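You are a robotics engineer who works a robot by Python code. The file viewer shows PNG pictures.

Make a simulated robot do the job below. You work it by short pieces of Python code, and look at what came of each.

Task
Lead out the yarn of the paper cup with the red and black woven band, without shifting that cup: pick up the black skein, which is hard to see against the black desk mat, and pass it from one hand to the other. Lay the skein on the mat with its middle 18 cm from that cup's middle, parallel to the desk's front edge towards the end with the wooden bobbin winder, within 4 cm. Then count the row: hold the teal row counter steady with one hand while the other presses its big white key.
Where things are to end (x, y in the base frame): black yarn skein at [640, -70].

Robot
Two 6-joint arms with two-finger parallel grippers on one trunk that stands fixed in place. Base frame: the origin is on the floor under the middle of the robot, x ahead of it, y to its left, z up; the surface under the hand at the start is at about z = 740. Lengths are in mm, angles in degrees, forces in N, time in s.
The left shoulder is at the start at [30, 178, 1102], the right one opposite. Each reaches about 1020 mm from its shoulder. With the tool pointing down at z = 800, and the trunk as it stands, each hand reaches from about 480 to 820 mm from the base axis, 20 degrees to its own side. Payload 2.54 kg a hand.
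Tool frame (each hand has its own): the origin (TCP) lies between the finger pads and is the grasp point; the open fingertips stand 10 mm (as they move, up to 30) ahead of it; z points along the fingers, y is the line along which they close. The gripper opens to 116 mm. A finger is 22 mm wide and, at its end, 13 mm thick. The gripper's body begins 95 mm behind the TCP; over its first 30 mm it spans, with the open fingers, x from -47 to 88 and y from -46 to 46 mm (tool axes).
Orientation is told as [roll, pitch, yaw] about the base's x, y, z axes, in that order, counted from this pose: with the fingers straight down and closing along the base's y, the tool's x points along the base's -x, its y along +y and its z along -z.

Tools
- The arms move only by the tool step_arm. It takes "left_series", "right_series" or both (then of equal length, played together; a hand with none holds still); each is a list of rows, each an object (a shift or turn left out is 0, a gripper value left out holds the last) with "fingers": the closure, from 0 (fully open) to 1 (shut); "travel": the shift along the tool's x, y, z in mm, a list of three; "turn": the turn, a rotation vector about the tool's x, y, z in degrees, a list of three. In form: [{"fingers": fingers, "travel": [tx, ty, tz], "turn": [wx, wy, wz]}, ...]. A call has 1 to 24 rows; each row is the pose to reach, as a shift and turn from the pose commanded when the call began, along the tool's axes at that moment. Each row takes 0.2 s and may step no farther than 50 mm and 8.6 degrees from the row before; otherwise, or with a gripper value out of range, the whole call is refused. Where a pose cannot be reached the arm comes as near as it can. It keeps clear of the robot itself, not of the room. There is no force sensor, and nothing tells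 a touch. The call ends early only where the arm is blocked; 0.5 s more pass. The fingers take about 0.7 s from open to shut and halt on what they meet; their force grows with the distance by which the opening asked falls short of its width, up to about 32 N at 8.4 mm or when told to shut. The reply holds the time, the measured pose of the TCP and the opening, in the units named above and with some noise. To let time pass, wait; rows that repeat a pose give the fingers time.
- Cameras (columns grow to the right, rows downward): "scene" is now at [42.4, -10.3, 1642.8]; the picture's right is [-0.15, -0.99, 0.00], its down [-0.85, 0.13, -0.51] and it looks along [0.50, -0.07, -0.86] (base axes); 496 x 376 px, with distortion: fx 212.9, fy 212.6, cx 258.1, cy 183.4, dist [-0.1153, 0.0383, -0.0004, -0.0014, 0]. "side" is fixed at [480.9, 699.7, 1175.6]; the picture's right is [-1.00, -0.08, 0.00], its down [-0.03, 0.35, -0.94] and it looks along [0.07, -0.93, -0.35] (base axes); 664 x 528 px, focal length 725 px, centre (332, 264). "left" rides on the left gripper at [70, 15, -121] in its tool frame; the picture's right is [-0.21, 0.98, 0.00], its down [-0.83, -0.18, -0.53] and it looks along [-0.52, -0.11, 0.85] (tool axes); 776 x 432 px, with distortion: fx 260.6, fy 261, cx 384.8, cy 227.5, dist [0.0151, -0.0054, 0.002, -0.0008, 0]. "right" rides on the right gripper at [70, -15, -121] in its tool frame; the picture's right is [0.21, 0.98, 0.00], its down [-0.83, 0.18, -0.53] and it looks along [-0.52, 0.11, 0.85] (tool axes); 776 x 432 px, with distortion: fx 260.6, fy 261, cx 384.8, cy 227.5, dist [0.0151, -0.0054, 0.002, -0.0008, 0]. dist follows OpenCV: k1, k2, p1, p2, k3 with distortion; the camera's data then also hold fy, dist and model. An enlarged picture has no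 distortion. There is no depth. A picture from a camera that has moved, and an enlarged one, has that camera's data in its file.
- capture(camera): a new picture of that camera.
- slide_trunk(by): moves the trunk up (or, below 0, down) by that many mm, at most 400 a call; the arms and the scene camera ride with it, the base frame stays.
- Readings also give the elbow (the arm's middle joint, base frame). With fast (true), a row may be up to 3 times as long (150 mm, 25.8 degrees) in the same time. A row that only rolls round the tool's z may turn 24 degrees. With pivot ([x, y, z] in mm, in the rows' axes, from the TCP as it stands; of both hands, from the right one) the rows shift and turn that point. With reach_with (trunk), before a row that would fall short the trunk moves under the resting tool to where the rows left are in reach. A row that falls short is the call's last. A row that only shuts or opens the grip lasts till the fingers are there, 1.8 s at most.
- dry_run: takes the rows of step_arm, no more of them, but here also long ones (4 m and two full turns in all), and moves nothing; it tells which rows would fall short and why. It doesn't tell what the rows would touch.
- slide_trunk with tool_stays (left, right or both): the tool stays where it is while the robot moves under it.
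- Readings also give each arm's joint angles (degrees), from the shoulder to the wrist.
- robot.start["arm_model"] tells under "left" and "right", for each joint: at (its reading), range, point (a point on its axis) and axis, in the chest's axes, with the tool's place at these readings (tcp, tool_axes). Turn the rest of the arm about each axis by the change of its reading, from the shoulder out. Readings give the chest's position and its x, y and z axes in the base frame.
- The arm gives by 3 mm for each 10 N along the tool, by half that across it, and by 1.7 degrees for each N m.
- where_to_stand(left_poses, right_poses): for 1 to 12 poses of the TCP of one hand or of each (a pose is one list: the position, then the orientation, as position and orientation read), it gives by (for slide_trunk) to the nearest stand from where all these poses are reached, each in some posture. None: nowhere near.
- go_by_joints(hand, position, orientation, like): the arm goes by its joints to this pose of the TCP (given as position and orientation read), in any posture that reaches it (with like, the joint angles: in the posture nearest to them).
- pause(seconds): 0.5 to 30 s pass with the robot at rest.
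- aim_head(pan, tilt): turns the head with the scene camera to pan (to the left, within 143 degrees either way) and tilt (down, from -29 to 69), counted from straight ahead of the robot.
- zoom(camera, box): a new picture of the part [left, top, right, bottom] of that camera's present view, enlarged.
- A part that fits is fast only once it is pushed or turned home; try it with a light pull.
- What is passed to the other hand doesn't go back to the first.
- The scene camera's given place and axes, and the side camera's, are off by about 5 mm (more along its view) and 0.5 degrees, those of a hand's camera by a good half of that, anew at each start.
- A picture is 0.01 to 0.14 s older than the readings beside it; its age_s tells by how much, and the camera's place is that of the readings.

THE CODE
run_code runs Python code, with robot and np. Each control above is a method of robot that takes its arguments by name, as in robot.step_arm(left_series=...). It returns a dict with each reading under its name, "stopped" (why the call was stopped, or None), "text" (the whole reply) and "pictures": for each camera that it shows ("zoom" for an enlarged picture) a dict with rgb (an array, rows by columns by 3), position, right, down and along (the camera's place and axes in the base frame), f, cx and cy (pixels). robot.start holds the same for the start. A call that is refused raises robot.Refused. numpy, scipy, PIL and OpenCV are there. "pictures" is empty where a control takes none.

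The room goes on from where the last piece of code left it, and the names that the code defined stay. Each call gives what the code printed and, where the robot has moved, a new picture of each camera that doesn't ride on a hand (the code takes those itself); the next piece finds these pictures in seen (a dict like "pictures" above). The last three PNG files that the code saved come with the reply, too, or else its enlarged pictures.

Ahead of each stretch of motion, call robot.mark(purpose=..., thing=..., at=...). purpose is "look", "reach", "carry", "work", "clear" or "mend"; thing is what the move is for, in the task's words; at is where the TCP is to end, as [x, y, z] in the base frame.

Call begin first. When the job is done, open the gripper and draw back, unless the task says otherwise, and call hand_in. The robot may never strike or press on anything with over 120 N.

Request:
begin()

```text
The code runs in /workdir/runs/start0.
t: 0.0
left_position: [479.7, 209.2, 977.6]
left_orientation: [0.0, 0.0, 0.0]
left_gripper_width: 116.0
left_joint angles: [4.0, 17.0, 0.0, 131.3, 0.0, 89.9, -4.0]
left_elbow: [132.5, 183.2, 1439.4]
right_position: [481.3, -254.7, 981.1]
right_orientation: [-0.1, 0.0, 0.0]
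right_gripper_width: 115.9
right_joint angles: [9.5, 17.4, 0.0, 130.1, 0.0, 89.9, -9.5]
right_elbow: [134.1, -195.4, 1440.1]
trunk travel left (down, up): [-150.0, 390.0]
chest position: [2.0, -0.7, 1101.2]
chest axes: [[1.0, -0.0002, -0.0026], [0.0002, 1.0, 0.0001], [0.0026, -0.0001, 1.0]]
head pan, tilt: [-8.4, 59.5]
at 0 s; pictures: scene, side
```

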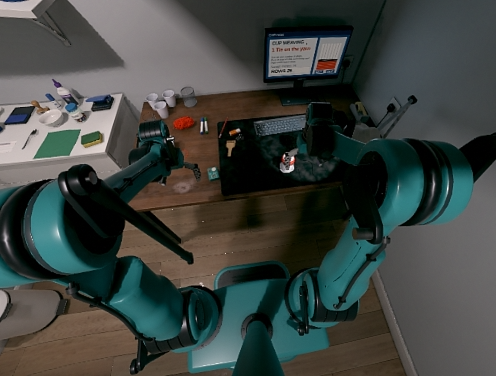

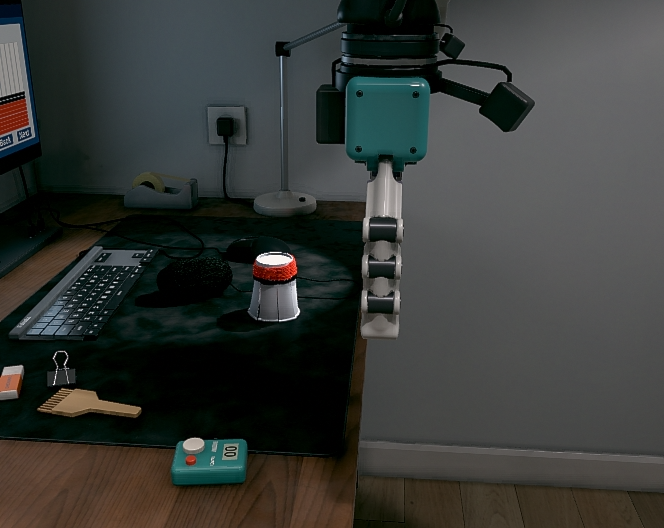

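```python
import numpy as np, cv2
from PIL import Image
print(robot.start.keys())
for k,v in robot.start.items():
    if k not in('pictures','text'): print(k,v)
for k,p in robot.start['pictures'].items(): print(k,{a:b for a,b in p.items() if a!='rgb'})
Z={}
def save(p,name,gamma=1.0,scale=1):
    im=p['rgb'].astype(float)/255
    im=(im**gamma*255).astype(np.uint8)
    if scale!=1: im=cv2.resize(im,None,fx=scale,fy=scale,interpolation=cv2.INTER_CUBIC)
    Image.fromarray(im).save(name)
r=robot.zoom(camera='scene',box=[130,70,380,220]); Z['s1']=r['pictures']['zoom']; save(Z['s1'],'s1.png',0.6)
print(r['text'])
r=robot.zoom(camera='side',box=[130,200,350,350]); Z['d1']=r['pictures']['zoom']; save(Z['d1'],'d1.png',0.5)
r=robot.zoom(camera='side',box=[150,410,280,510]); Z['d2']=r['pictures']['zoom']; save(Z['d2'],'d2.png',0.7)
print({a:b for a,b in Z['d2'].items() if a!='rgb'},Z['d2']['rgb'].shape)
```

```text
dict_keys(['stopped', 'text', 't', 'left_position', 'left_orientation', 'left_gripper_width', 'left_joint angles', 'left_elbow', 'right_position', 'right_orientation', 'right_gripper_width', 'right_joint angles', 'right_elbow', 'trunk travel left (down, up)', 'chest position', 'chest axes', 'head pan, tilt', 'pictures', 'arm_model'])
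stopped None
t 0.0
left_position [479.7, 209.2, 977.6]
left_orientation [0.0, 0.0, 0.0]
left_gripper_width 116.0
left_joint angles [4.0, 17.0, 0.0, 131.3, 0.0, 89.9, -4.0]
left_elbow [132.5, 183.2, 1439.4]
right_position [481.3, -254.7, 981.1]
right_orientation [-0.1, 0.0, 0.0]
right_gripper_width 115.9
right_joint angles [9.5, 17.4, 0.0, 130.1, 0.0, 89.9, -9.5]
right_elbow [134.1, -195.4, 1440.1]
trunk travel left (down, up) [-150.0, 390.0]
chest position [2.0, -0.7, 1101.2]
chest axes [[1.0, -0.0002, -0.0026], [0.0002, 1.0, 0.0001], [0.0026, -0.0001, 1.0]]
head pan, tilt [-8.4, 59.5]
arm_model {'left': {'at': [4.03, 17.0, 0.0, 131.28, 0.0, 89.91, -4.05], 'range': [[-129.0, 129.0], [-52.0, 84.0], [0.0, 0.0], [28.0, 167.0], [-164.0, 164.0], [-115.0, 115.0], [-172.0, 172.0]], 'point': [[27.6, 178.2, -162.4], [27.2, 178.3, 1.4], [57.9, 180.4, 102.9], [129.4, 185.6, 339.8], [374.7, 202.8, 125.1], [474.4, 209.8, 125.3], [474.7, 209.8, 60.3]], 'axis': [[-0.0026, 0.0001, 1.0], [0.0, 0.0, 0.0], [0.0, 0.0, 0.0], [0.0, 0.0, 0.0], [-0.9975, -0.0703, -0.0025], [-0.0703, 0.9975, -0.0004], [-0.0042, 0.0001, 1.0]], 'slides': [False, False, False, False, False, False, False], 'tcp': [475.5, 209.8, -119.7], 'tool_axes': [[-1.0, 0.0002, -0.0042], [0.0002, 1.0, -0.0001], [0.0042, -0.0001, -1.0]]}, 'right': {'at': [9.5, 17.36, 0.0, 130.15, 0.01, 89.9, -9.49], 'range': [[-129.0, 129.0], [-52.0, 84.0], [0.0, 0.0], [28.0, 167.0], [-164.0, 164.0], [-115.0, 115.0], [-172.0, 172.0]], 'point': [[27.6, -178.0, -162.3], [27.2, -178.0, 1.4], [58.1, -183.2, 102.7], [130.4, -195.4, 339.2], [377.0, -236.6, 129.4], [475.6, -253.1, 129.6], [475.9, -253.1, 64.6]], 'axis': [[0.0026, -0.0001, -1.0], [0.0, 0.0, 0.0], [0.0, 0.0, 0.0], [0.0, 0.0, 0.0], [0.9863, -0.1651, 0.0025], [0.1651, 0.9863, 0.0005], [0.0043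, -0.0002, -1.0]], 'slides': [False, False, False, False, False, False, False], 'tcp': [476.7, -253.2, -115.4], 'tool_axes': [[-1.0, 0.0002, -0.0043], [0.0002, 1.0, -0.0002], [0.0043, -0.0002, -1.0]]}}
scene {'position': array([  42.4,  -10.3, 1642.8]), 'right': array([-1.463e-01, -9.892e-01,  3.000e-04]), 'down': array([-0.8537,  0.1261, -0.5053]), 'along': array([ 0.4998, -0.0742, -0.8629]), 'f': 212.9, 'cx': 258.1, 'cy': 183.4, 'fy': 212.6, 'dist': array([-0.1153,  0.0383, -0.0004, -0.0014,  0.    ]), 'model': 'radial', 'age_s': 0.118}
right {'position': array([ 410.5, -269.7, 1103.5]), 'right': array([-2.134e-01,  9.770e-01,  4.000e-04]), 'down': array([0.8263, 0.1803, 0.5336]), 'along': array([ 0.5212,  0.1142, -0.8458]), 'f': 260.6, 'cx': 384.8, 'cy': 227.5, 'fy': 261.0, 'dist': array([ 0.0151, -0.0054,  0.002 , -0.0008,  0.    ]), 'model': 'radial', 'age_s': 0.127}
left {'position': array([ 410.2,  225.2, 1099.1]), 'right': array([ 0.2142,  0.9768, -0.0013]), 'down': array([ 0.8263, -0.1805,  0.5336]), 'along': array([ 0.521 , -0.1153, -0.8458]), 'f': 260.6, 'cx': 384.8, 'cy': 227.5, 'fy': 261.0, 'dist': array([ 0.0151, -0.0054,  0.002 , -0.0008,  0.    ]), 'model': 'radial', 'age_s': 0.107}
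side {'position': array([ 480.9,  699.7, 1175.6]), 'right': array([-0.9969, -0.0791,  0.    ]), 'down': array([-0.0279,  0.3511, -0.9359]), 'along': array([ 0.0741, -0.933 , -0.3522]), 'f': 725.3, 'cx': 332.0, 'cy': 264.0, 'age_s': 0.1}
1.86 times; it has an f, cx and cy of its own
{'position': array([ 480.9,  699.7, 1175.6]), 'right': array([-0.9969, -0.0791,  0.    ]), 'down': array([-0.0279,  0.3511, -0.9359]), 'along': array([ 0.0741, -0.933 , -0.3522]), 'f': 3704.8, 'cx': 929.6, 'cy': -737.1, 'age_s': 0.1} (528, 664, 3)
at 0 s; pictures: s1.png, d1.png, d2.png
```

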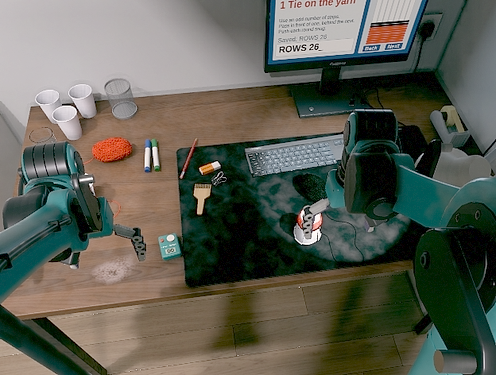

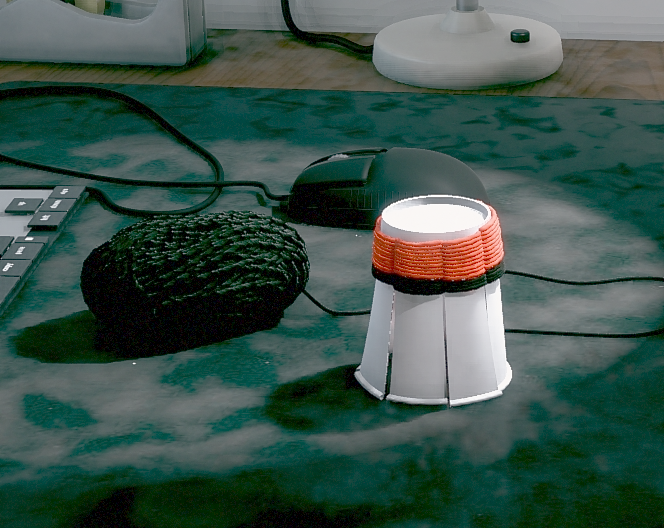

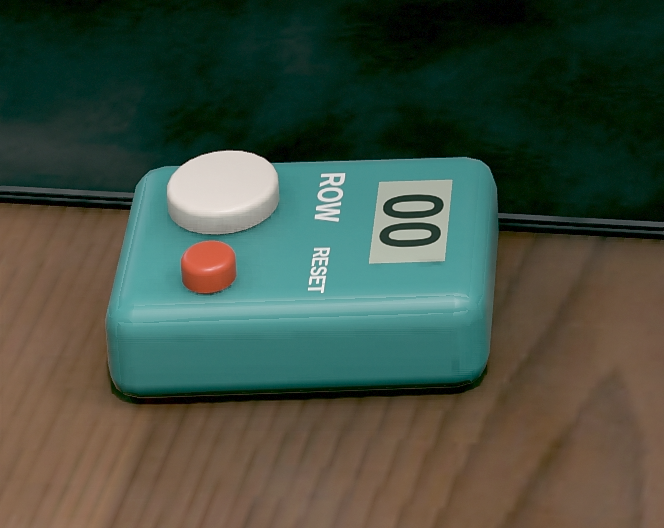

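```python
r=robot.capture(camera='right'); Z['r0']=r['pictures']['right']; save(Z['r0'],'r0.png',0.6,1.5)
r=robot.capture(camera='left'); Z['l0']=r['pictures']['left']; save(Z['l0'],'l0.png',0.6,1.5)
r=robot.zoom(camera='scene',box=[250,110,350,190]); Z['s2']=r['pictures']['zoom']; save(Z['s2'],'s2.png',0.5,2)
```

```text
at 0 s; pictures: r0.png, l0.png, s2.png
```

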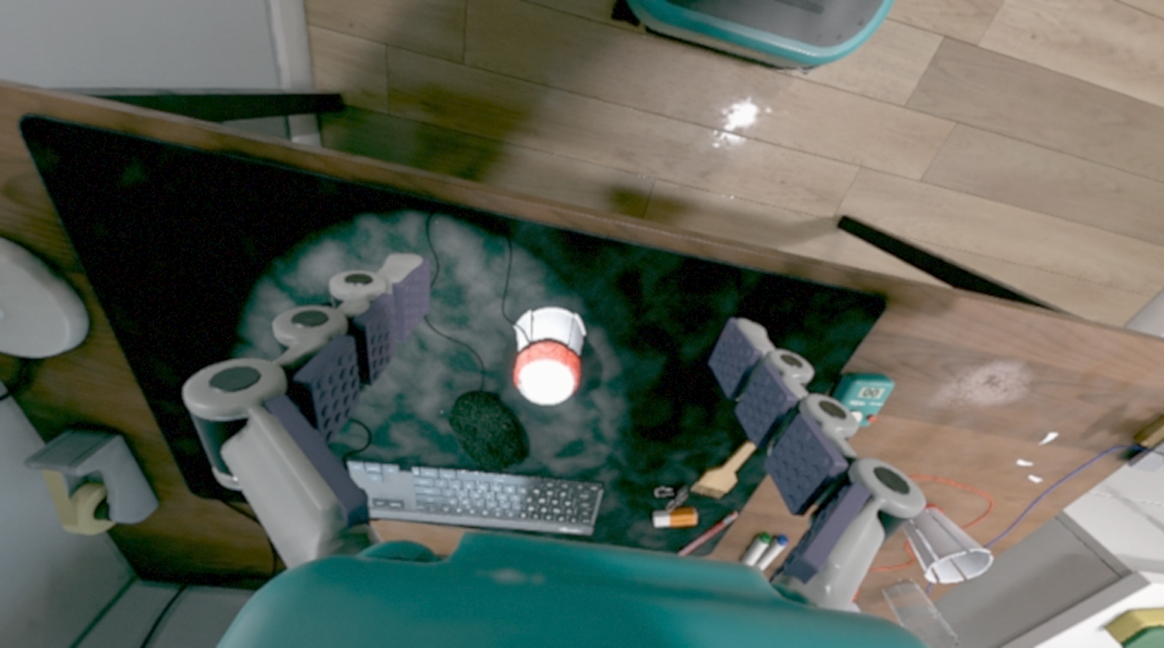

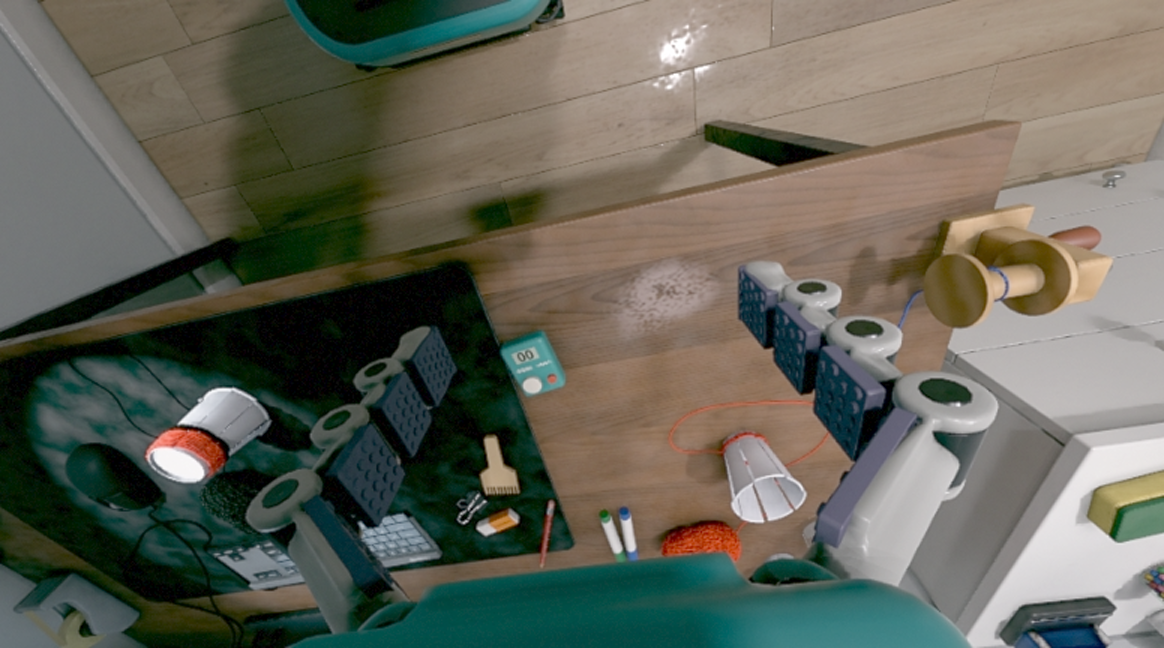

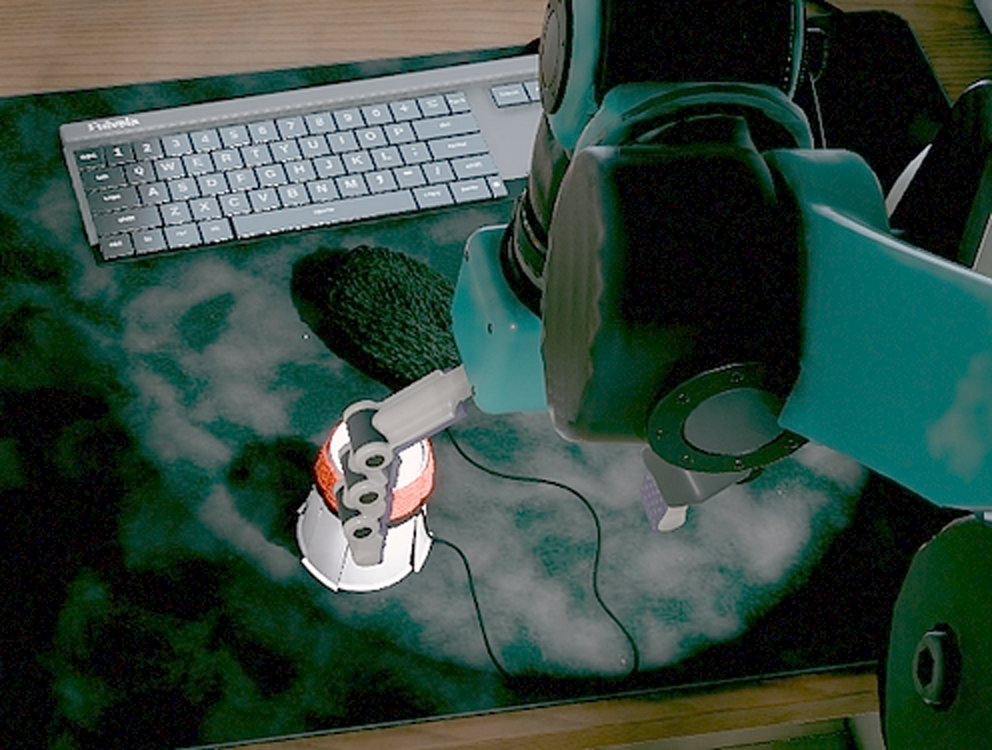

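```python
r=robot.zoom(camera='right',box=[240,120,440,330]); Z['r1']=r['pictures']['zoom']; save(Z['r1'],'r1.png',0.5,1.5); print(r['text'],Z['r1']['rgb'].shape)
r=robot.zoom(camera='right',box=[270,240,390,330]); Z['r2']=r['pictures']['zoom']; save(Z['r2'],'r2.png',0.5,1.5); print(r['text'],Z['r2']['rgb'].shape)
r=robot.zoom(camera='left',box=[310,205,410,275]); Z['l1']=r['pictures']['zoom']; save(Z['l1'],'l1.png',0.8,1.5); print(r['text'],Z['l1']['rgb'].shape)
```

```text
2.08 times; it has an f, cx and cy of its own (436, 776, 3)
4.87 times; it has an f, cx and cy of its own (436, 776, 3)
6.24 times; it has an f, cx and cy of its own (436, 776, 3)
at 0 s; pictures: r1.png, r2.png, l1.png
```

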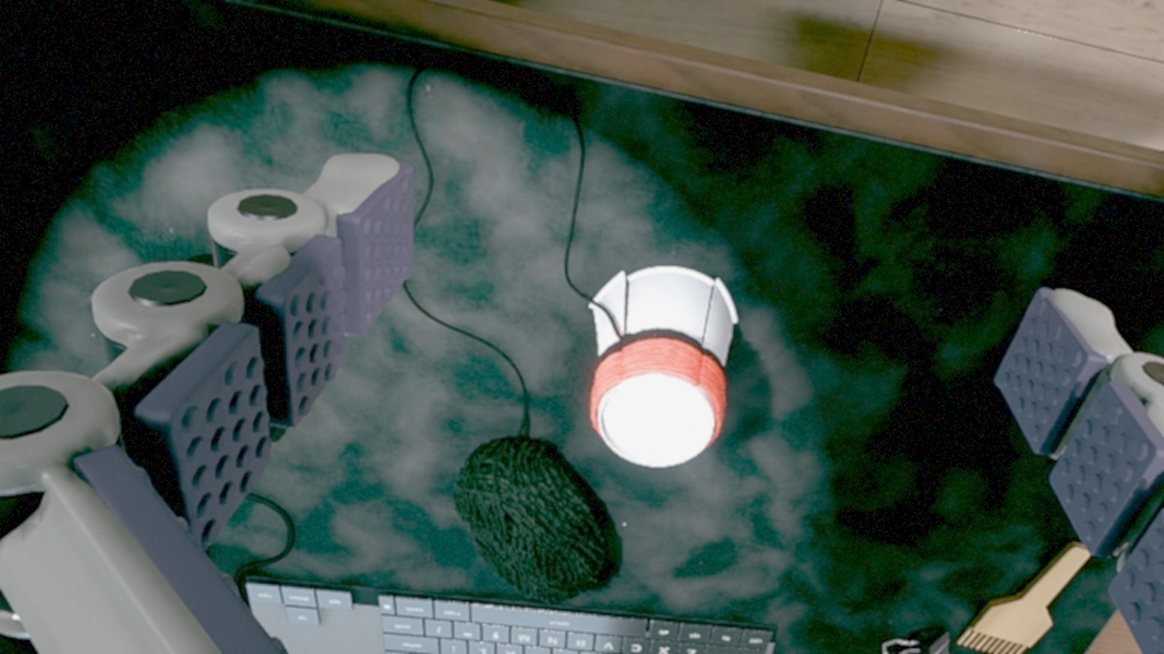

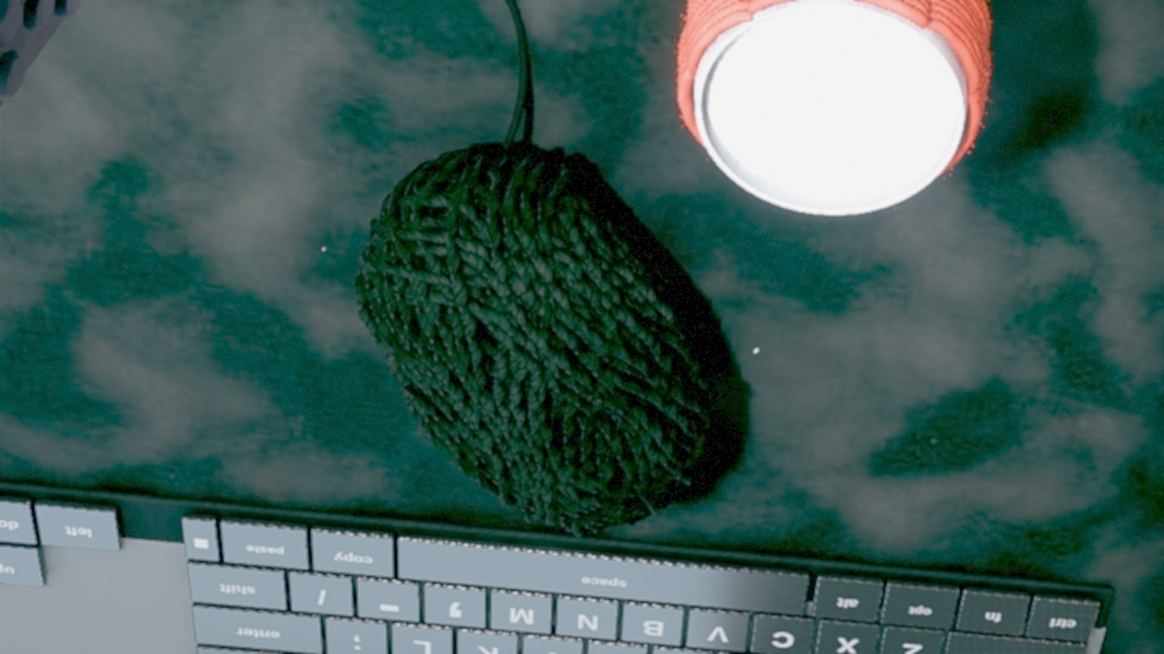

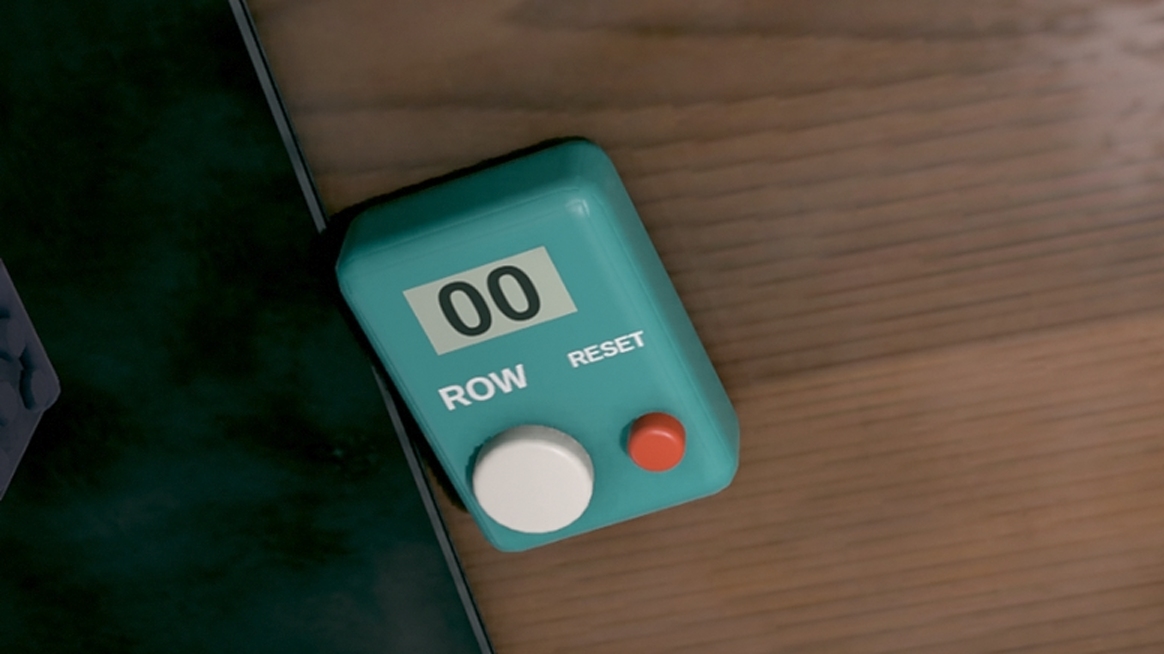

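```python
def ray(p,u,v,s=1):
    u=(u+0.5)/s-0.5; v=(v+0.5)/s-0.5
    fx=p['f']; fy=p.get('fy',fx)
    if p.get('dist') is not None:
        K=np.array([[fx,0,p['cx']],[0,fy,p['cy']],[0,0,1.]])
        x,y=cv2.undistortPointsIter(np.array([[[u,v]]],float),K,np.array(p['dist'],float),None,None,(3,100,1e-9))[0,0]
    else: x=(u-p['cx'])/fx; y=(v-p['cy'])/fy
    d=x*np.array(p['right'])+y*np.array(p['down'])+np.array(p['along'])
    return np.array(p['position'],float),d/np.linalg.norm(d)
def onz(p,u,v,z,s=1):
    o,d=ray(p,u,v,s); return o+d*(z-o[2])/d[2]
def tri(*rs):
    A=np.zeros((3,3));b=np.zeros(3)
    for o,d in rs:
        M=np.eye(3)-np.outer(d,d);A+=M;b+=M@o
    X=np.linalg.solve(A,b)
    return X.round(1),[round(float(np.linalg.norm(np.cross(X-o,d))),1) for o,d in rs]
def proj(p,X,s=1):
    X=np.array(X,float)-p['position']; c=np.array([X@p['right'],X@p['down'],X@p['along']])
    fx=p['f']; fy=p.get('fy',fx)
    K=np.array([[fx,0,p['cx']],[0,fy,p['cy']],[0,0,1.]])
    uv=cv2.projectPoints(c[None],np.zeros(3),np.zeros(3),K,np.array(p.get('dist',np.zeros(5)),float))[0][0,0]
    return (uv+0.5)*s-0.5
np.set_printoptions(suppress=True,precision=1)
print('cup top',tri(ray(Z['r2'],832,103,1.5),ray(Z['d1'],436,214),ray(Z['l0'],177,464,1.5)))
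print('skein',tri(ray(Z['r2'],533,340,1.5),ray(Z['d1'],195,275)))
print('speck',tri(ray(Z['r2'],756,351,1.5),ray(Z['d1'],134,362),ray(Z['s2'],305,337,2)))
print('white key',tri(ray(Z['l1'],532,486,1.5),ray(Z['d2'],223,182)))
print('red key',tri(ray(Z['l1'],657,447,1.5),ray(Z['d2'],208,257)))
for a,b in [((403,292),(452,180)),((544,247),(445,261)),((577,310),(369,263)),((438,354),(379,182))]:
    print('display',tri(ray(Z['l1'],*a,1.5),ray(Z['d2'],*b)))
print('mat corner',tri(ray(Z['l0'],465,262,1.5),ray(Z['r0'],885,297,1.5)))
for z in (740,):
  for u,v in [(0,85),(320,148),(700,232),(1100,330)]: print('edge',onz(Z['r0'],u,v,z,1.5))
  for u,v in [(0,345),(460,243),(1015,122)]: print('edgeL',onz(Z['l0'],u,v,z,1.5))
```

```text
cup top (array([ 636.7, -249.2,  820.8]), [3.3, 2.5, 1.9])
skein (array([ 768.7, -305.1,  764.3]), [2.5, 2.5])
speck (array([ 786.8, -247.6,  741.6]), [4.8, 1.6, 4.0])
white key (array([660. , 120. , 767.4]), [0.6, 0.6])
red key (array([656.6, 143.3, 767.3]), [0.8, 0.8])
display (array([618.9, 109. , 762.7]), [0.4, 0.4])
display (array([615.1, 134.4, 762.8]), [0.3, 0.3])
display (array([628.7, 136.3, 762.8]), [0.5, 0.5])
display (array([632.5, 110.9, 762.7]), [0.5, 0.5])
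mat corner (array([520.7,  86. , 728.7]), [2.7, 2.7])
edge [ 498.8 -707.3  740. ]
edge [ 493.8 -470.7  740. ]
edge [ 492.  -134.6  740. ]
edge [499.3 322.7 740. ]
edgeL [ 500.6 -433.4  740. ]
edgeL [501.5  92.2 740. ]
edgeL [503.1 561.5 740. ]
at 0 s; pictures: none, as the robot has not moved
```

```python
def avgzoom(cam,box,n=4):
    ps=[robot.zoom(camera=cam,box=box)['pictures']['zoom'] for i in range(n)]
    p=dict(ps[0]); p['rgb']=np.mean([q['rgb'].astype(float) for q in ps],0); return p
Z['d3']=avgzoom('side',[140,225,255,320]); save(Z['d3'],'d3.png',0.38,1.5)
Z['r3']=avgzoom('right',[250,115,400,230]); save(Z['r3'],'r3.png',0.38,1.5)
Z['s3']=avgzoom('scene',[265,135,345,195]); save(Z['s3'],'s3.png',0.38,2)
```

```text
at 0 s; pictures: d3.png, r3.png, s3.png
```

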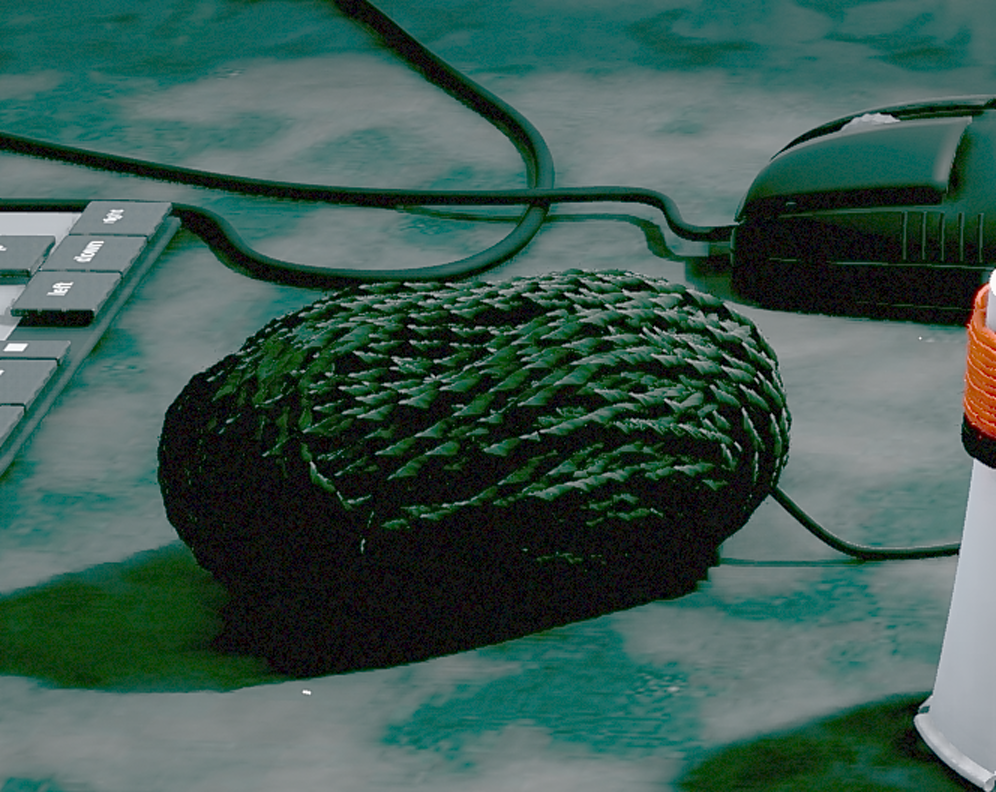

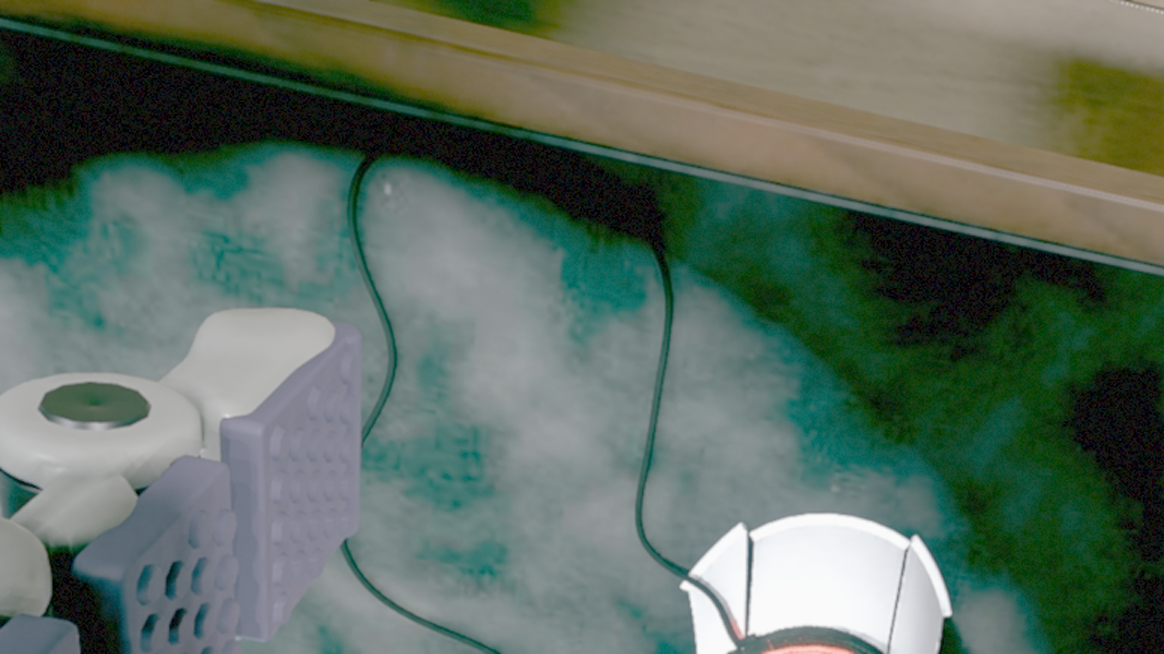

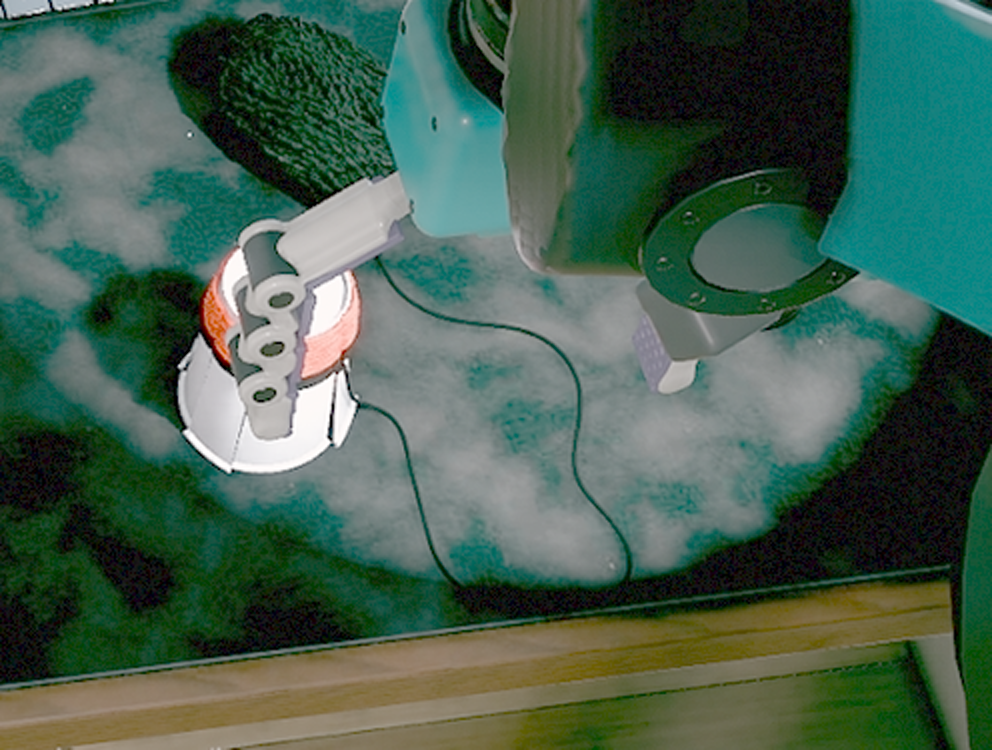

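```python
from scipy.optimize import least_squares
from scipy.spatial.transform import Rotation as Rot
sil_r=[(357,280),(362,320),(385,355),(410,410),(450,460),(500,500),(545,525),(585,535),(640,520),(680,490),(703,440),(585,165),(540,148),(490,143),(440,155),(400,180),(372,225)]
sil_d=[(158,460),(165,410),(195,375),(250,340),(300,308),(360,285),(480,280),(570,270),(630,272),(700,292),(750,322),(780,370),(791,430),(780,475),(750,520),(170,520),(200,565)]
rays=[(ray(Z['r2'],u,v,1.5),0) for u,v in sil_r]+[(ray(Z['d3'],u,v,1.5),1) for u,v in sil_d]
def res(q,n1):
    c=q[:3];a,b,h,yaw,dz=q[3:8]; R=Rot.from_euler('z',yaw,degrees=True).as_matrix(); out=[]
    for (o,d),k in rays:
        o=o+np.array([0,0,dz*(k-0.5)])
        t0=(c-o)@d; P=(o+np.outer(t0+np.linspace(-70,70,561),d)-c)@R
        F=(np.abs(P[:,0]/a)**n1+np.hypot(P[:,1]/b,P[:,2]/h)**n1)**(1/n1)
        out.append((F.min()-1)*40)
    out.append((c[2]-h-743)*1.0); out.append(dz*0.2)
    return out
for n1 in (2,2.5,3,4):
    s=least_squares(res,[768,-305,768,55,35,25,30,0],args=(n1,)); print(n1,s.x,np.sqrt(np.mean(s.fun**2)))
pts=[(620,337),(600,305),(572,290),(567,260),(578,190),(582,140),(570,100),(500,75),(440,62),(415,72),(409,105),(430,175),(425,210),(402,260),(408,295),(440,322),(490,345),(520,375),(526,430)]
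Y=np.array([onz(Z['r1'],u,v,744,1.5) for u,v in pts]); Y[0]=onz(Z['r1'],620,337,790,1.5); Y[1]=onz(Z['r1'],600,305,765,1.5)
print(Y, np.linalg.norm(np.diff(Y,axis=0),axis=1).sum())
print('mouse',tri(ray(Z['d1'],390,165),ray(Z['l0'],103,470,1.5)))
print('kbd',onz(Z['r2'],1110,590,745,1.5),onz(Z['r2'],0,485,745,1.5))
for nm,(u,v) in dict(combtip=(490,436),combend=(500,494),clip=(470,510)).items(): print(nm,onz(Z['l0'],u,v,745,1.5))
```

```text
2 [ 767.3 -301.3  766.7   60.2   39.5   27.5   26.7   -7.8] 1.4123075042692539
2.5 [ 767.8 -302.1  766.4   57.2   37.2   26.6   26.8   -8. ] 1.124900922204861
3 [ 768.3 -302.6  766.1   55.4   35.9   26.1   27.    -8.3] 1.1987311360110822
4 [ 768.9 -303.3  765.9   53.1   34.4   25.5   27.8   -8.7] 1.54048584035285
[[ 614.1 -272.1  790. ]
 [ 614.4 -284.4  765. ]
 [ 621.4 -300.2  744. ]
 [ 605.  -304.6  744. ]
 [ 567.4 -303.8  744. ]
 [ 543.  -305.   744. ]
 [ 526.1 -312.4  744. ]
 [ 521.7 -343.4  744. ]
 [ 521.7 -369.   744. ]
 [ 528.3 -379.4  744. ]
 [ 543.5 -381.8  744. ]
 [ 574.6 -371.8  744. ]
 [ 592.9 -373.6  744. ]
 [ 622.4 -384.1  744. ]
 [ 641.9 -380.9  744. ]
 [ 654.7 -364.6  744. ]
 [ 663.5 -338.4  744. ]
 [ 679.4 -321.4  744. ]
 [ 716.6 -314.9  744. ]] 448.69081893078976
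mouse (array([ 694.1, -477.2,  757.5]), [12.4, 12.4])
kbd [ 849.4 -135.6  745. ] [ 871.7 -444.9  745. ]
combtip [742.   39.3 745. ]
combend [853.   15.8 745. ]
clip [878.1 -38.2 745. ]
at 0 s; pictures: none, as the robot has not moved
```

```python
Z['s4']=avgzoom('scene',[300,60,496,220],2); save(Z['s4'],'s4.png',0.5,2)
Z['d4']=avgzoom('side',[230,0,560,240],2); save(Z['d4'],'d4.png',0.5,1.5)
Z['l2']=avgzoom('left',[0,0,400,432],2); save(Z['l2'],'l2.png',0.5,1.5)
```

```text
at 0 s; pictures: s4.png, d4.png, l2.png
```

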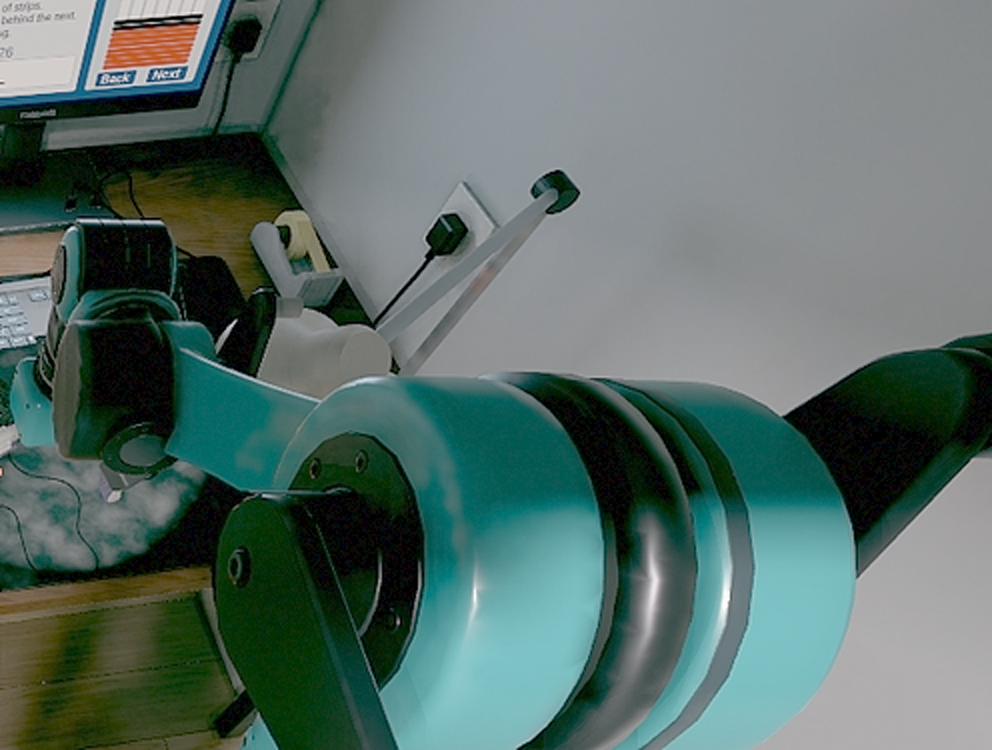

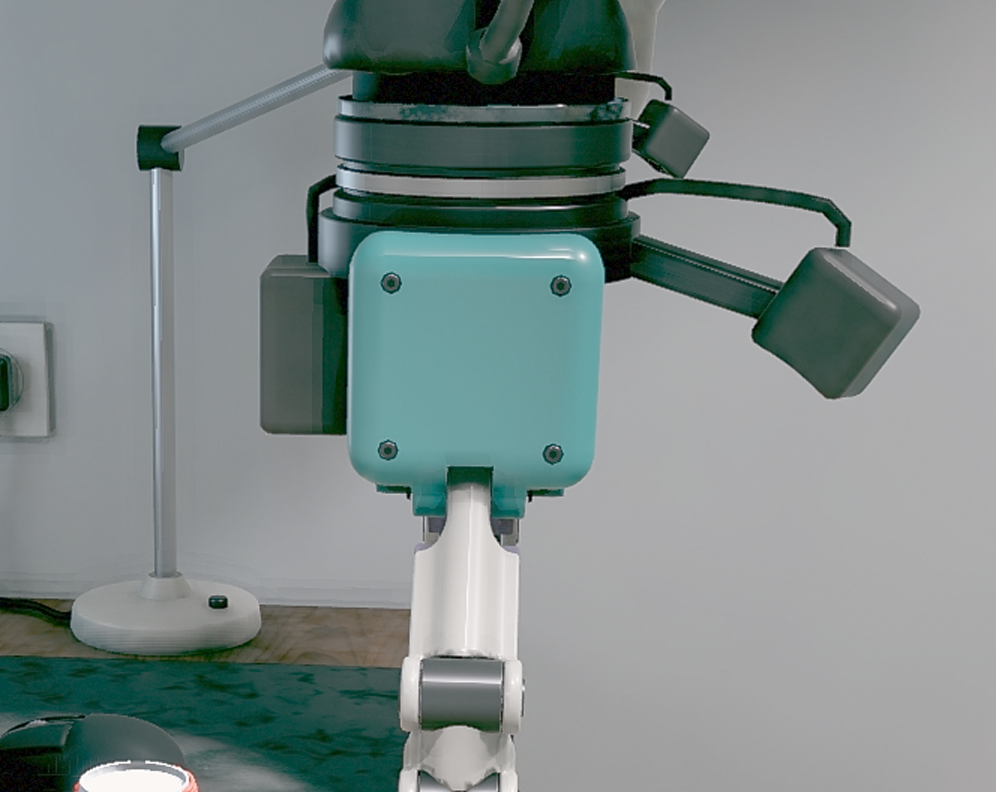

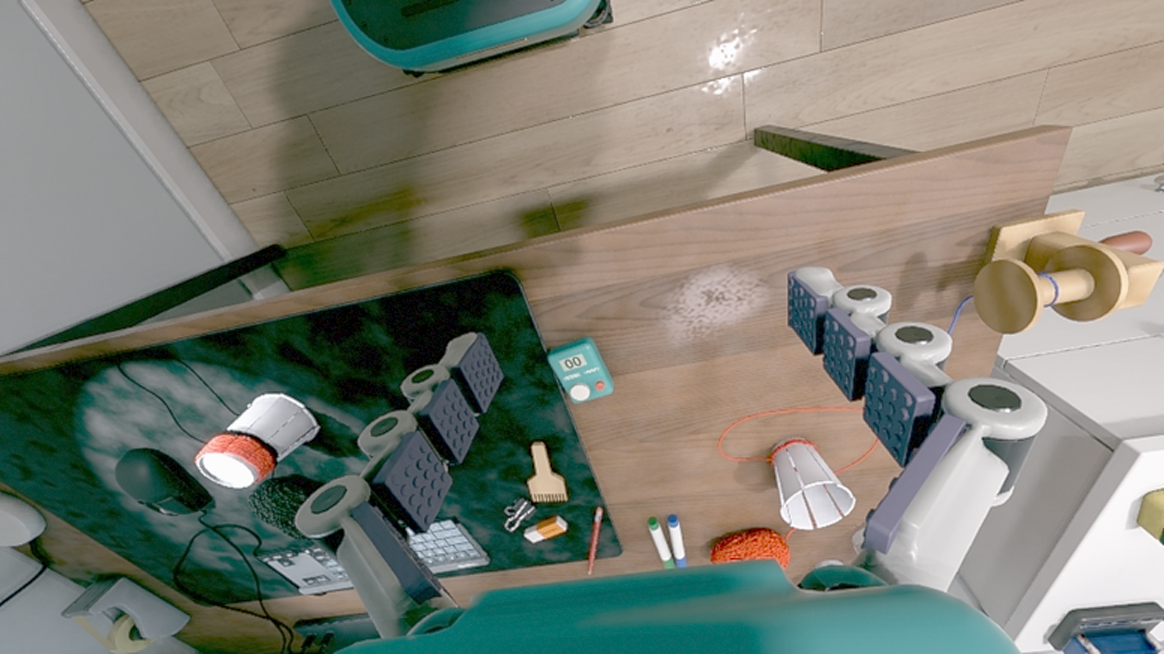

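```python
J,e=tri(ray(Z['s4'],555,190,2),ray(Z['d4'],160,148,1.5)); print('lamp joint',J,e)
o,d1_=ray(Z['d4'],160,148,1.5); _,d2_=ray(Z['d4'],345,70,1.5); n=np.cross(d1_,d2_)
for uv in [(385,335),(365,355),(330,345)]:
    o2,d=ray(Z['s4'],*uv,2); t=((o-o2)@n)/(d@n); print(uv,o2+t*d)
for uv in [(225,340),(250,380),(300,390),(300,310),(365,355)]:
    o2,d=ray(Z['s4'],*uv,2); print(uv,[ (o2+d*(z-o2[2])/d[2]) for z in (1050,1100,1150,1200)])
for uv in [(630,115),(650,80),(665,0)]:
    o2,d=ray(Z['d4'],*uv,1.5); print('side',uv,[ (o2+d*(y-o2[1])/d[1]) for y in (-450,-550,-650)])
sh=onz(Z['s2'],262,462,743,2); top=np.array([637,-249,821.]); print(sh,[sh+(top-sh)*(z-743)/78 for z in (1050,1100,1150)])
print('other cup',onz(Z['l0'],745,445,740,1.5),onz(Z['l0'],768,497,830,1.5),'winder',onz(Z['l0'],985,235,745,1.5),onz(Z['l0'],955,290,830,1.5))
print(robot.start['text'])
```

```text
lamp joint [ 701.  -803.3 1068.8] [2.8, 2.8]
(385, 335) [ 459.4 -462.4 1168.2]
(365, 355) [ 434.2 -430.3 1178.8]
(330, 345) [ 453.1 -416.8 1171.4]
(225, 340) [array([ 578.2, -431.7, 1050. ]), array([ 533. , -396.1, 1100. ]), array([ 487.8, -360.6, 1150. ]), array([ 442.6, -325. , 1200. ])]
(250, 380) [array([ 529.9, -436.3, 1050. ]), array([ 488.8, -400.3, 1100. ]), array([ 447.6, -364.4, 1150. ]), array([ 406.5, -328.5, 1200. ])]
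(300, 390) [array([ 512.8, -474.4, 1050. ]), array([ 473.1, -435.3, 1100. ]), array([ 433.4, -396.1, 1150. ]), array([ 393.7, -357. , 1200. ])]
(300, 310) [array([ 604. , -512.4, 1050. ]), array([ 556.7, -470. , 1100. ]), array([ 509.3, -427.7, 1150. ]), array([ 461.9, -385.3, 1200. ])]
(365, 355) [array([ 543., -547., 1050.]), array([ 500.8, -501.7, 1100. ]), array([ 458.6, -456.4, 1150. ]), array([ 416.3, -411.2, 1200. ])]
side (630, 115) [array([ 411.3, -450. , 1109.5]), array([ 405.2, -550. , 1103.7]), array([ 399.2, -650. , 1098. ])]
side (650, 80) [array([ 402.3, -450. , 1126.1]), array([ 395.5, -550. , 1121.8]), array([ 388.7, -650. , 1117.5])]
side (665, 0) [array([ 397.1, -450. , 1163.3]), array([ 389.8, -550. , 1162.3]), array([ 382.5, -650. , 1161.2])]
[ 701.3 -202.1  743. ] [array([ 448.4, -386.8, 1050. ]), array([ 407.2, -416.9, 1100. ]), array([ 366. , -446.9, 1150. ])]
other cup [832.2 354.7 740. ] [812.3 346.7 830. ] winder [595.  562.6 745. ] [591.1 473.2 830. ]
t: 0.0
left_position: [479.7, 209.2, 977.6]
left_orientation: [0.0, 0.0, 0.0]
left_gripper_width: 116.0
left_joint angles: [4.0, 17.0, 0.0, 131.3, 0.0, 89.9, -4.0]
left_elbow: [132.5, 183.2, 1439.4]
right_position: [481.3, -254.7, 981.1]
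right_orientation: [-0.1, 0.0, 0.0]
right_gripper_width: 115.9
right_joint angles: [9.5, 17.4, 0.0, 130.1, 0.0, 89.9, -9.5]
right_elbow: [134.1, -195.4, 1440.1]
trunk travel left (down, up): [-150.0, 390.0]
chest position: [2.0, -0.7, 1101.2]
chest axes: [[1.0, -0.0002, -0.0026], [0.0002, 1.0, 0.0001], [0.0026, -0.0001, 1.0]]
head pan, tilt: [-8.4, 59.5]
at 0 s; pictures: none, as the robot has not moved
```

```python
Z['s5']=avgzoom('scene',[325,100,405,160],3); save(Z['s5'],'s5.png',0.55,2)
Z['d5']=avgzoom('side',[320,0,480,120],2); save(Z['d5'],'d5.png',0.5,1.5)
Z['s6']=avgzoom('scene',[0,90,250,280],2); save(Z['s6'],'s6.png',0.55,2)
```

```text
at 0 s; pictures: s5.png, d5.png, s6.png
```

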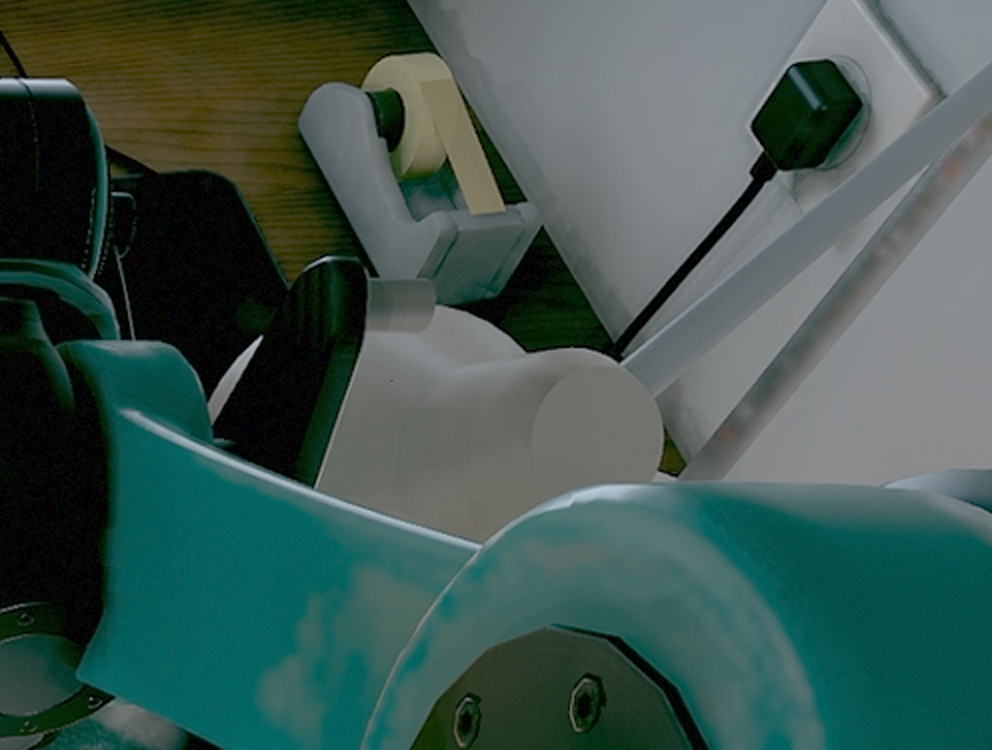

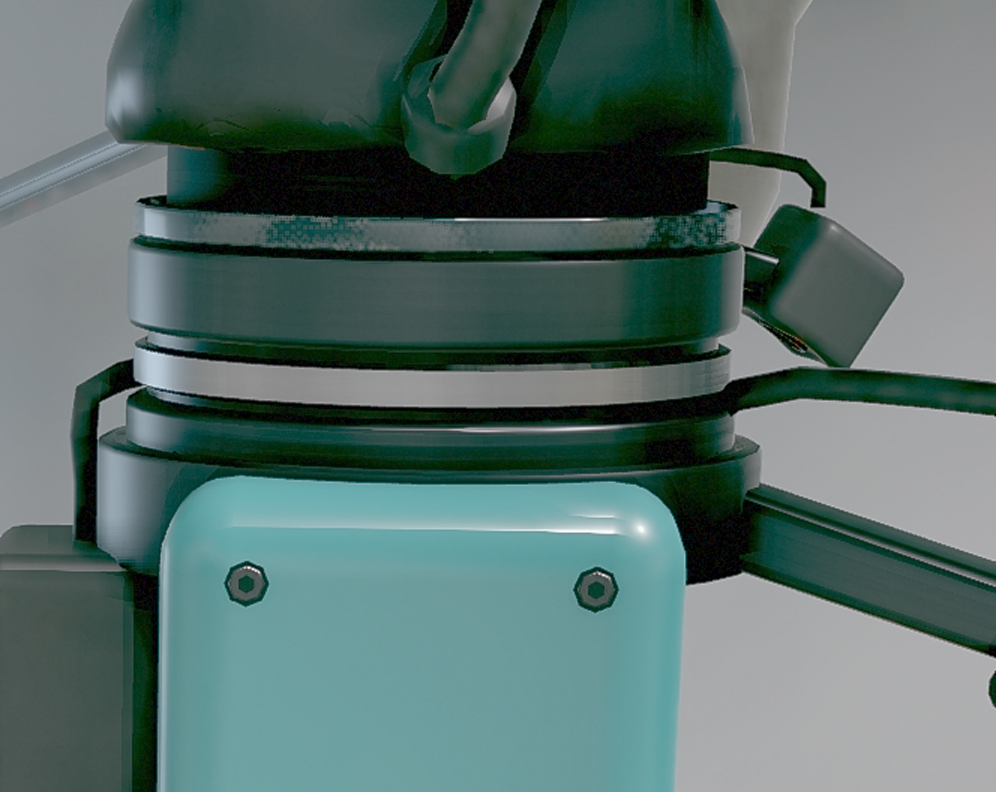

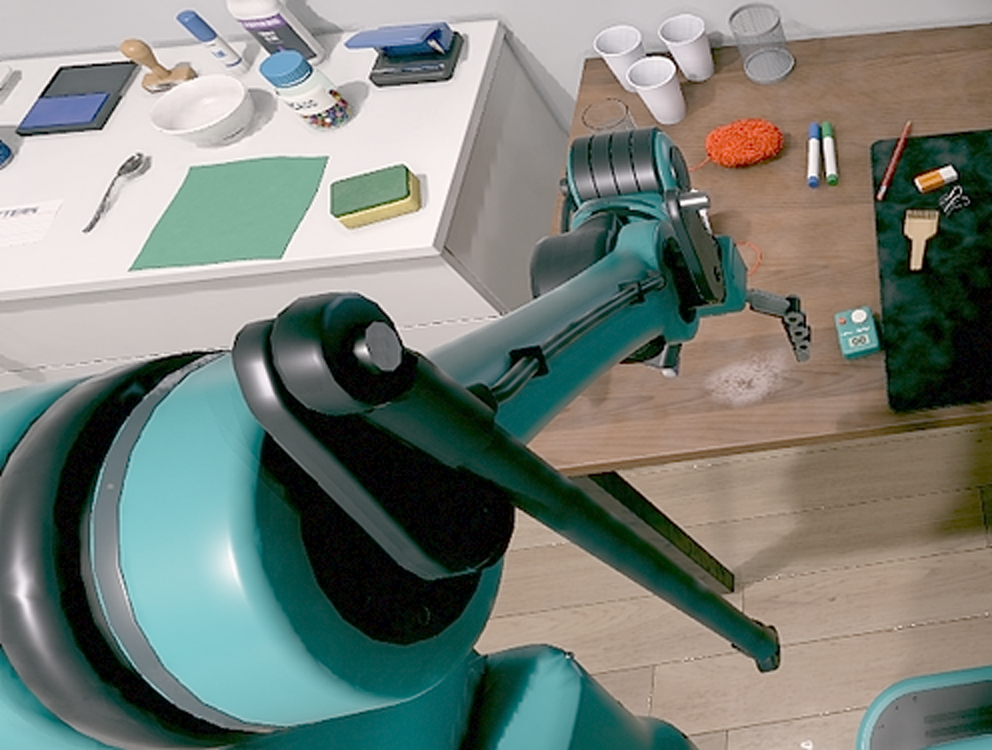

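```python
# spot outline on the mat
sp=[onz(Z['r1'],u,v,743,1.5) for u,v in [(20,310),(60,210),(150,130),(280,72),(400,62),(520,90),(620,150),(720,250),(790,360),(825,470)]]
print(np.array(sp))
dome_s=[(207,405),(230,368),(262,337),(440,305),(480,320),(520,348)]
dome_d=[(787,100),(781,180),(760,230)]
def dline(X,r): return np.linalg.norm(np.cross(X-r[0],r[1]))
def res(q):
    return [dline(q[:3],ray(Z['s5'],u,v,2))-q[3] for u,v in dome_s]+[dline(q[:3],ray(Z['d5'],u,v,1.5))-q[3] for u,v in dome_d]
s=least_squares(res,[475,-420,1110,60]); print('dome',s.x,s.fun)
def res2(q):
    return [dline(q[:3],ray(Z['s5'],u,v,2))-q[3] for u,v in [(597,366),(663,430),(532,440),(645,385)]]+[dline(q[:3],ray(Z['d5'],812,-10,1.5))-q[3]]
s2=least_squares(res2,[435,-435,1180,20]); print('cap',s2.x,s2.fun)
# pin of right wrist crank, crank of the elbow
rad=np.array([np.cos(np.radians(-9.5)),np.sin(np.radians(-9.5)),0]); lat=np.array([rad[1],-rad[0],0]); S=np.array([29.5,-178.7,0])
for nm,p,uv,sc in [('pin end',Z['s5'],(433,305),2),('crank top',Z['s5'],(340,265),2),('crank low',Z['s5'],(260,450),2),('j6 right',Z['s5'],(100,150),2),('elbow right',Z['s4'],(855,560),2)]:
    o,d=ray(p,*uv,sc); print(nm,[(int(z),int((o+d*(z-o[2])/d[2]-S)@rad),int((o+d*(z-o[2])/d[2]-S)@lat)) for z in (1230,1270,1310,1350,1440,1480)])
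```

```text
[[ 694.  -575.4  743. ]
 [ 630.5 -543.8  743. ]
 [ 580.3 -496.   743. ]
 [ 541.1 -437.   743. ]
 [ 525.7 -386.1  743. ]
 [ 526.7 -334.5  743. ]
 [ 544.3 -287.5  743. ]
 [ 584.1 -232.1  743. ]
 [ 639.7 -181.8  743. ]
 [ 710.2 -141.8  743. ]]
dome [ 456.3 -393.8 1137.    51.4] [-1.2  0.2  1.1  0.1 -0.1 -0.3 -0.3  0.4  0.1]
cap [ 416.5 -421.3 1181.7   21.7] [ 5.1 -4.5 -4.   1.5  1.9]
pin end [(1230, 429, 113), (1270, 386, 86), (1310, 343, 59), (1350, 300, 31), (1440, 203, -29), (1480, 160, -56)]
crank top [(1230, 443, 94), (1270, 399, 68), (1310, 354, 43), (1350, 310, 17), (1440, 210, -39), (1480, 165, -64)]
crank low [(1230, 381, 62), (1270, 342, 39), (1310, 304, 17), (1350, 266, -4), (1440, 179, -55), (1480, 141, -77)]
j6 right [(1230, 484, 41), (1270, 435, 21), (1310, 387, 0), (1350, 339, -19), (1440, 230, -65), (1480, 181, -85)]
elbow right [(1230, 247, 363), (1270, 222, 311), (1310, 196, 260), (1350, 171, 208), (1440, 113, 92), (1480, 88, 41)]
at 0 s; pictures: none, as the robot has not moved
```

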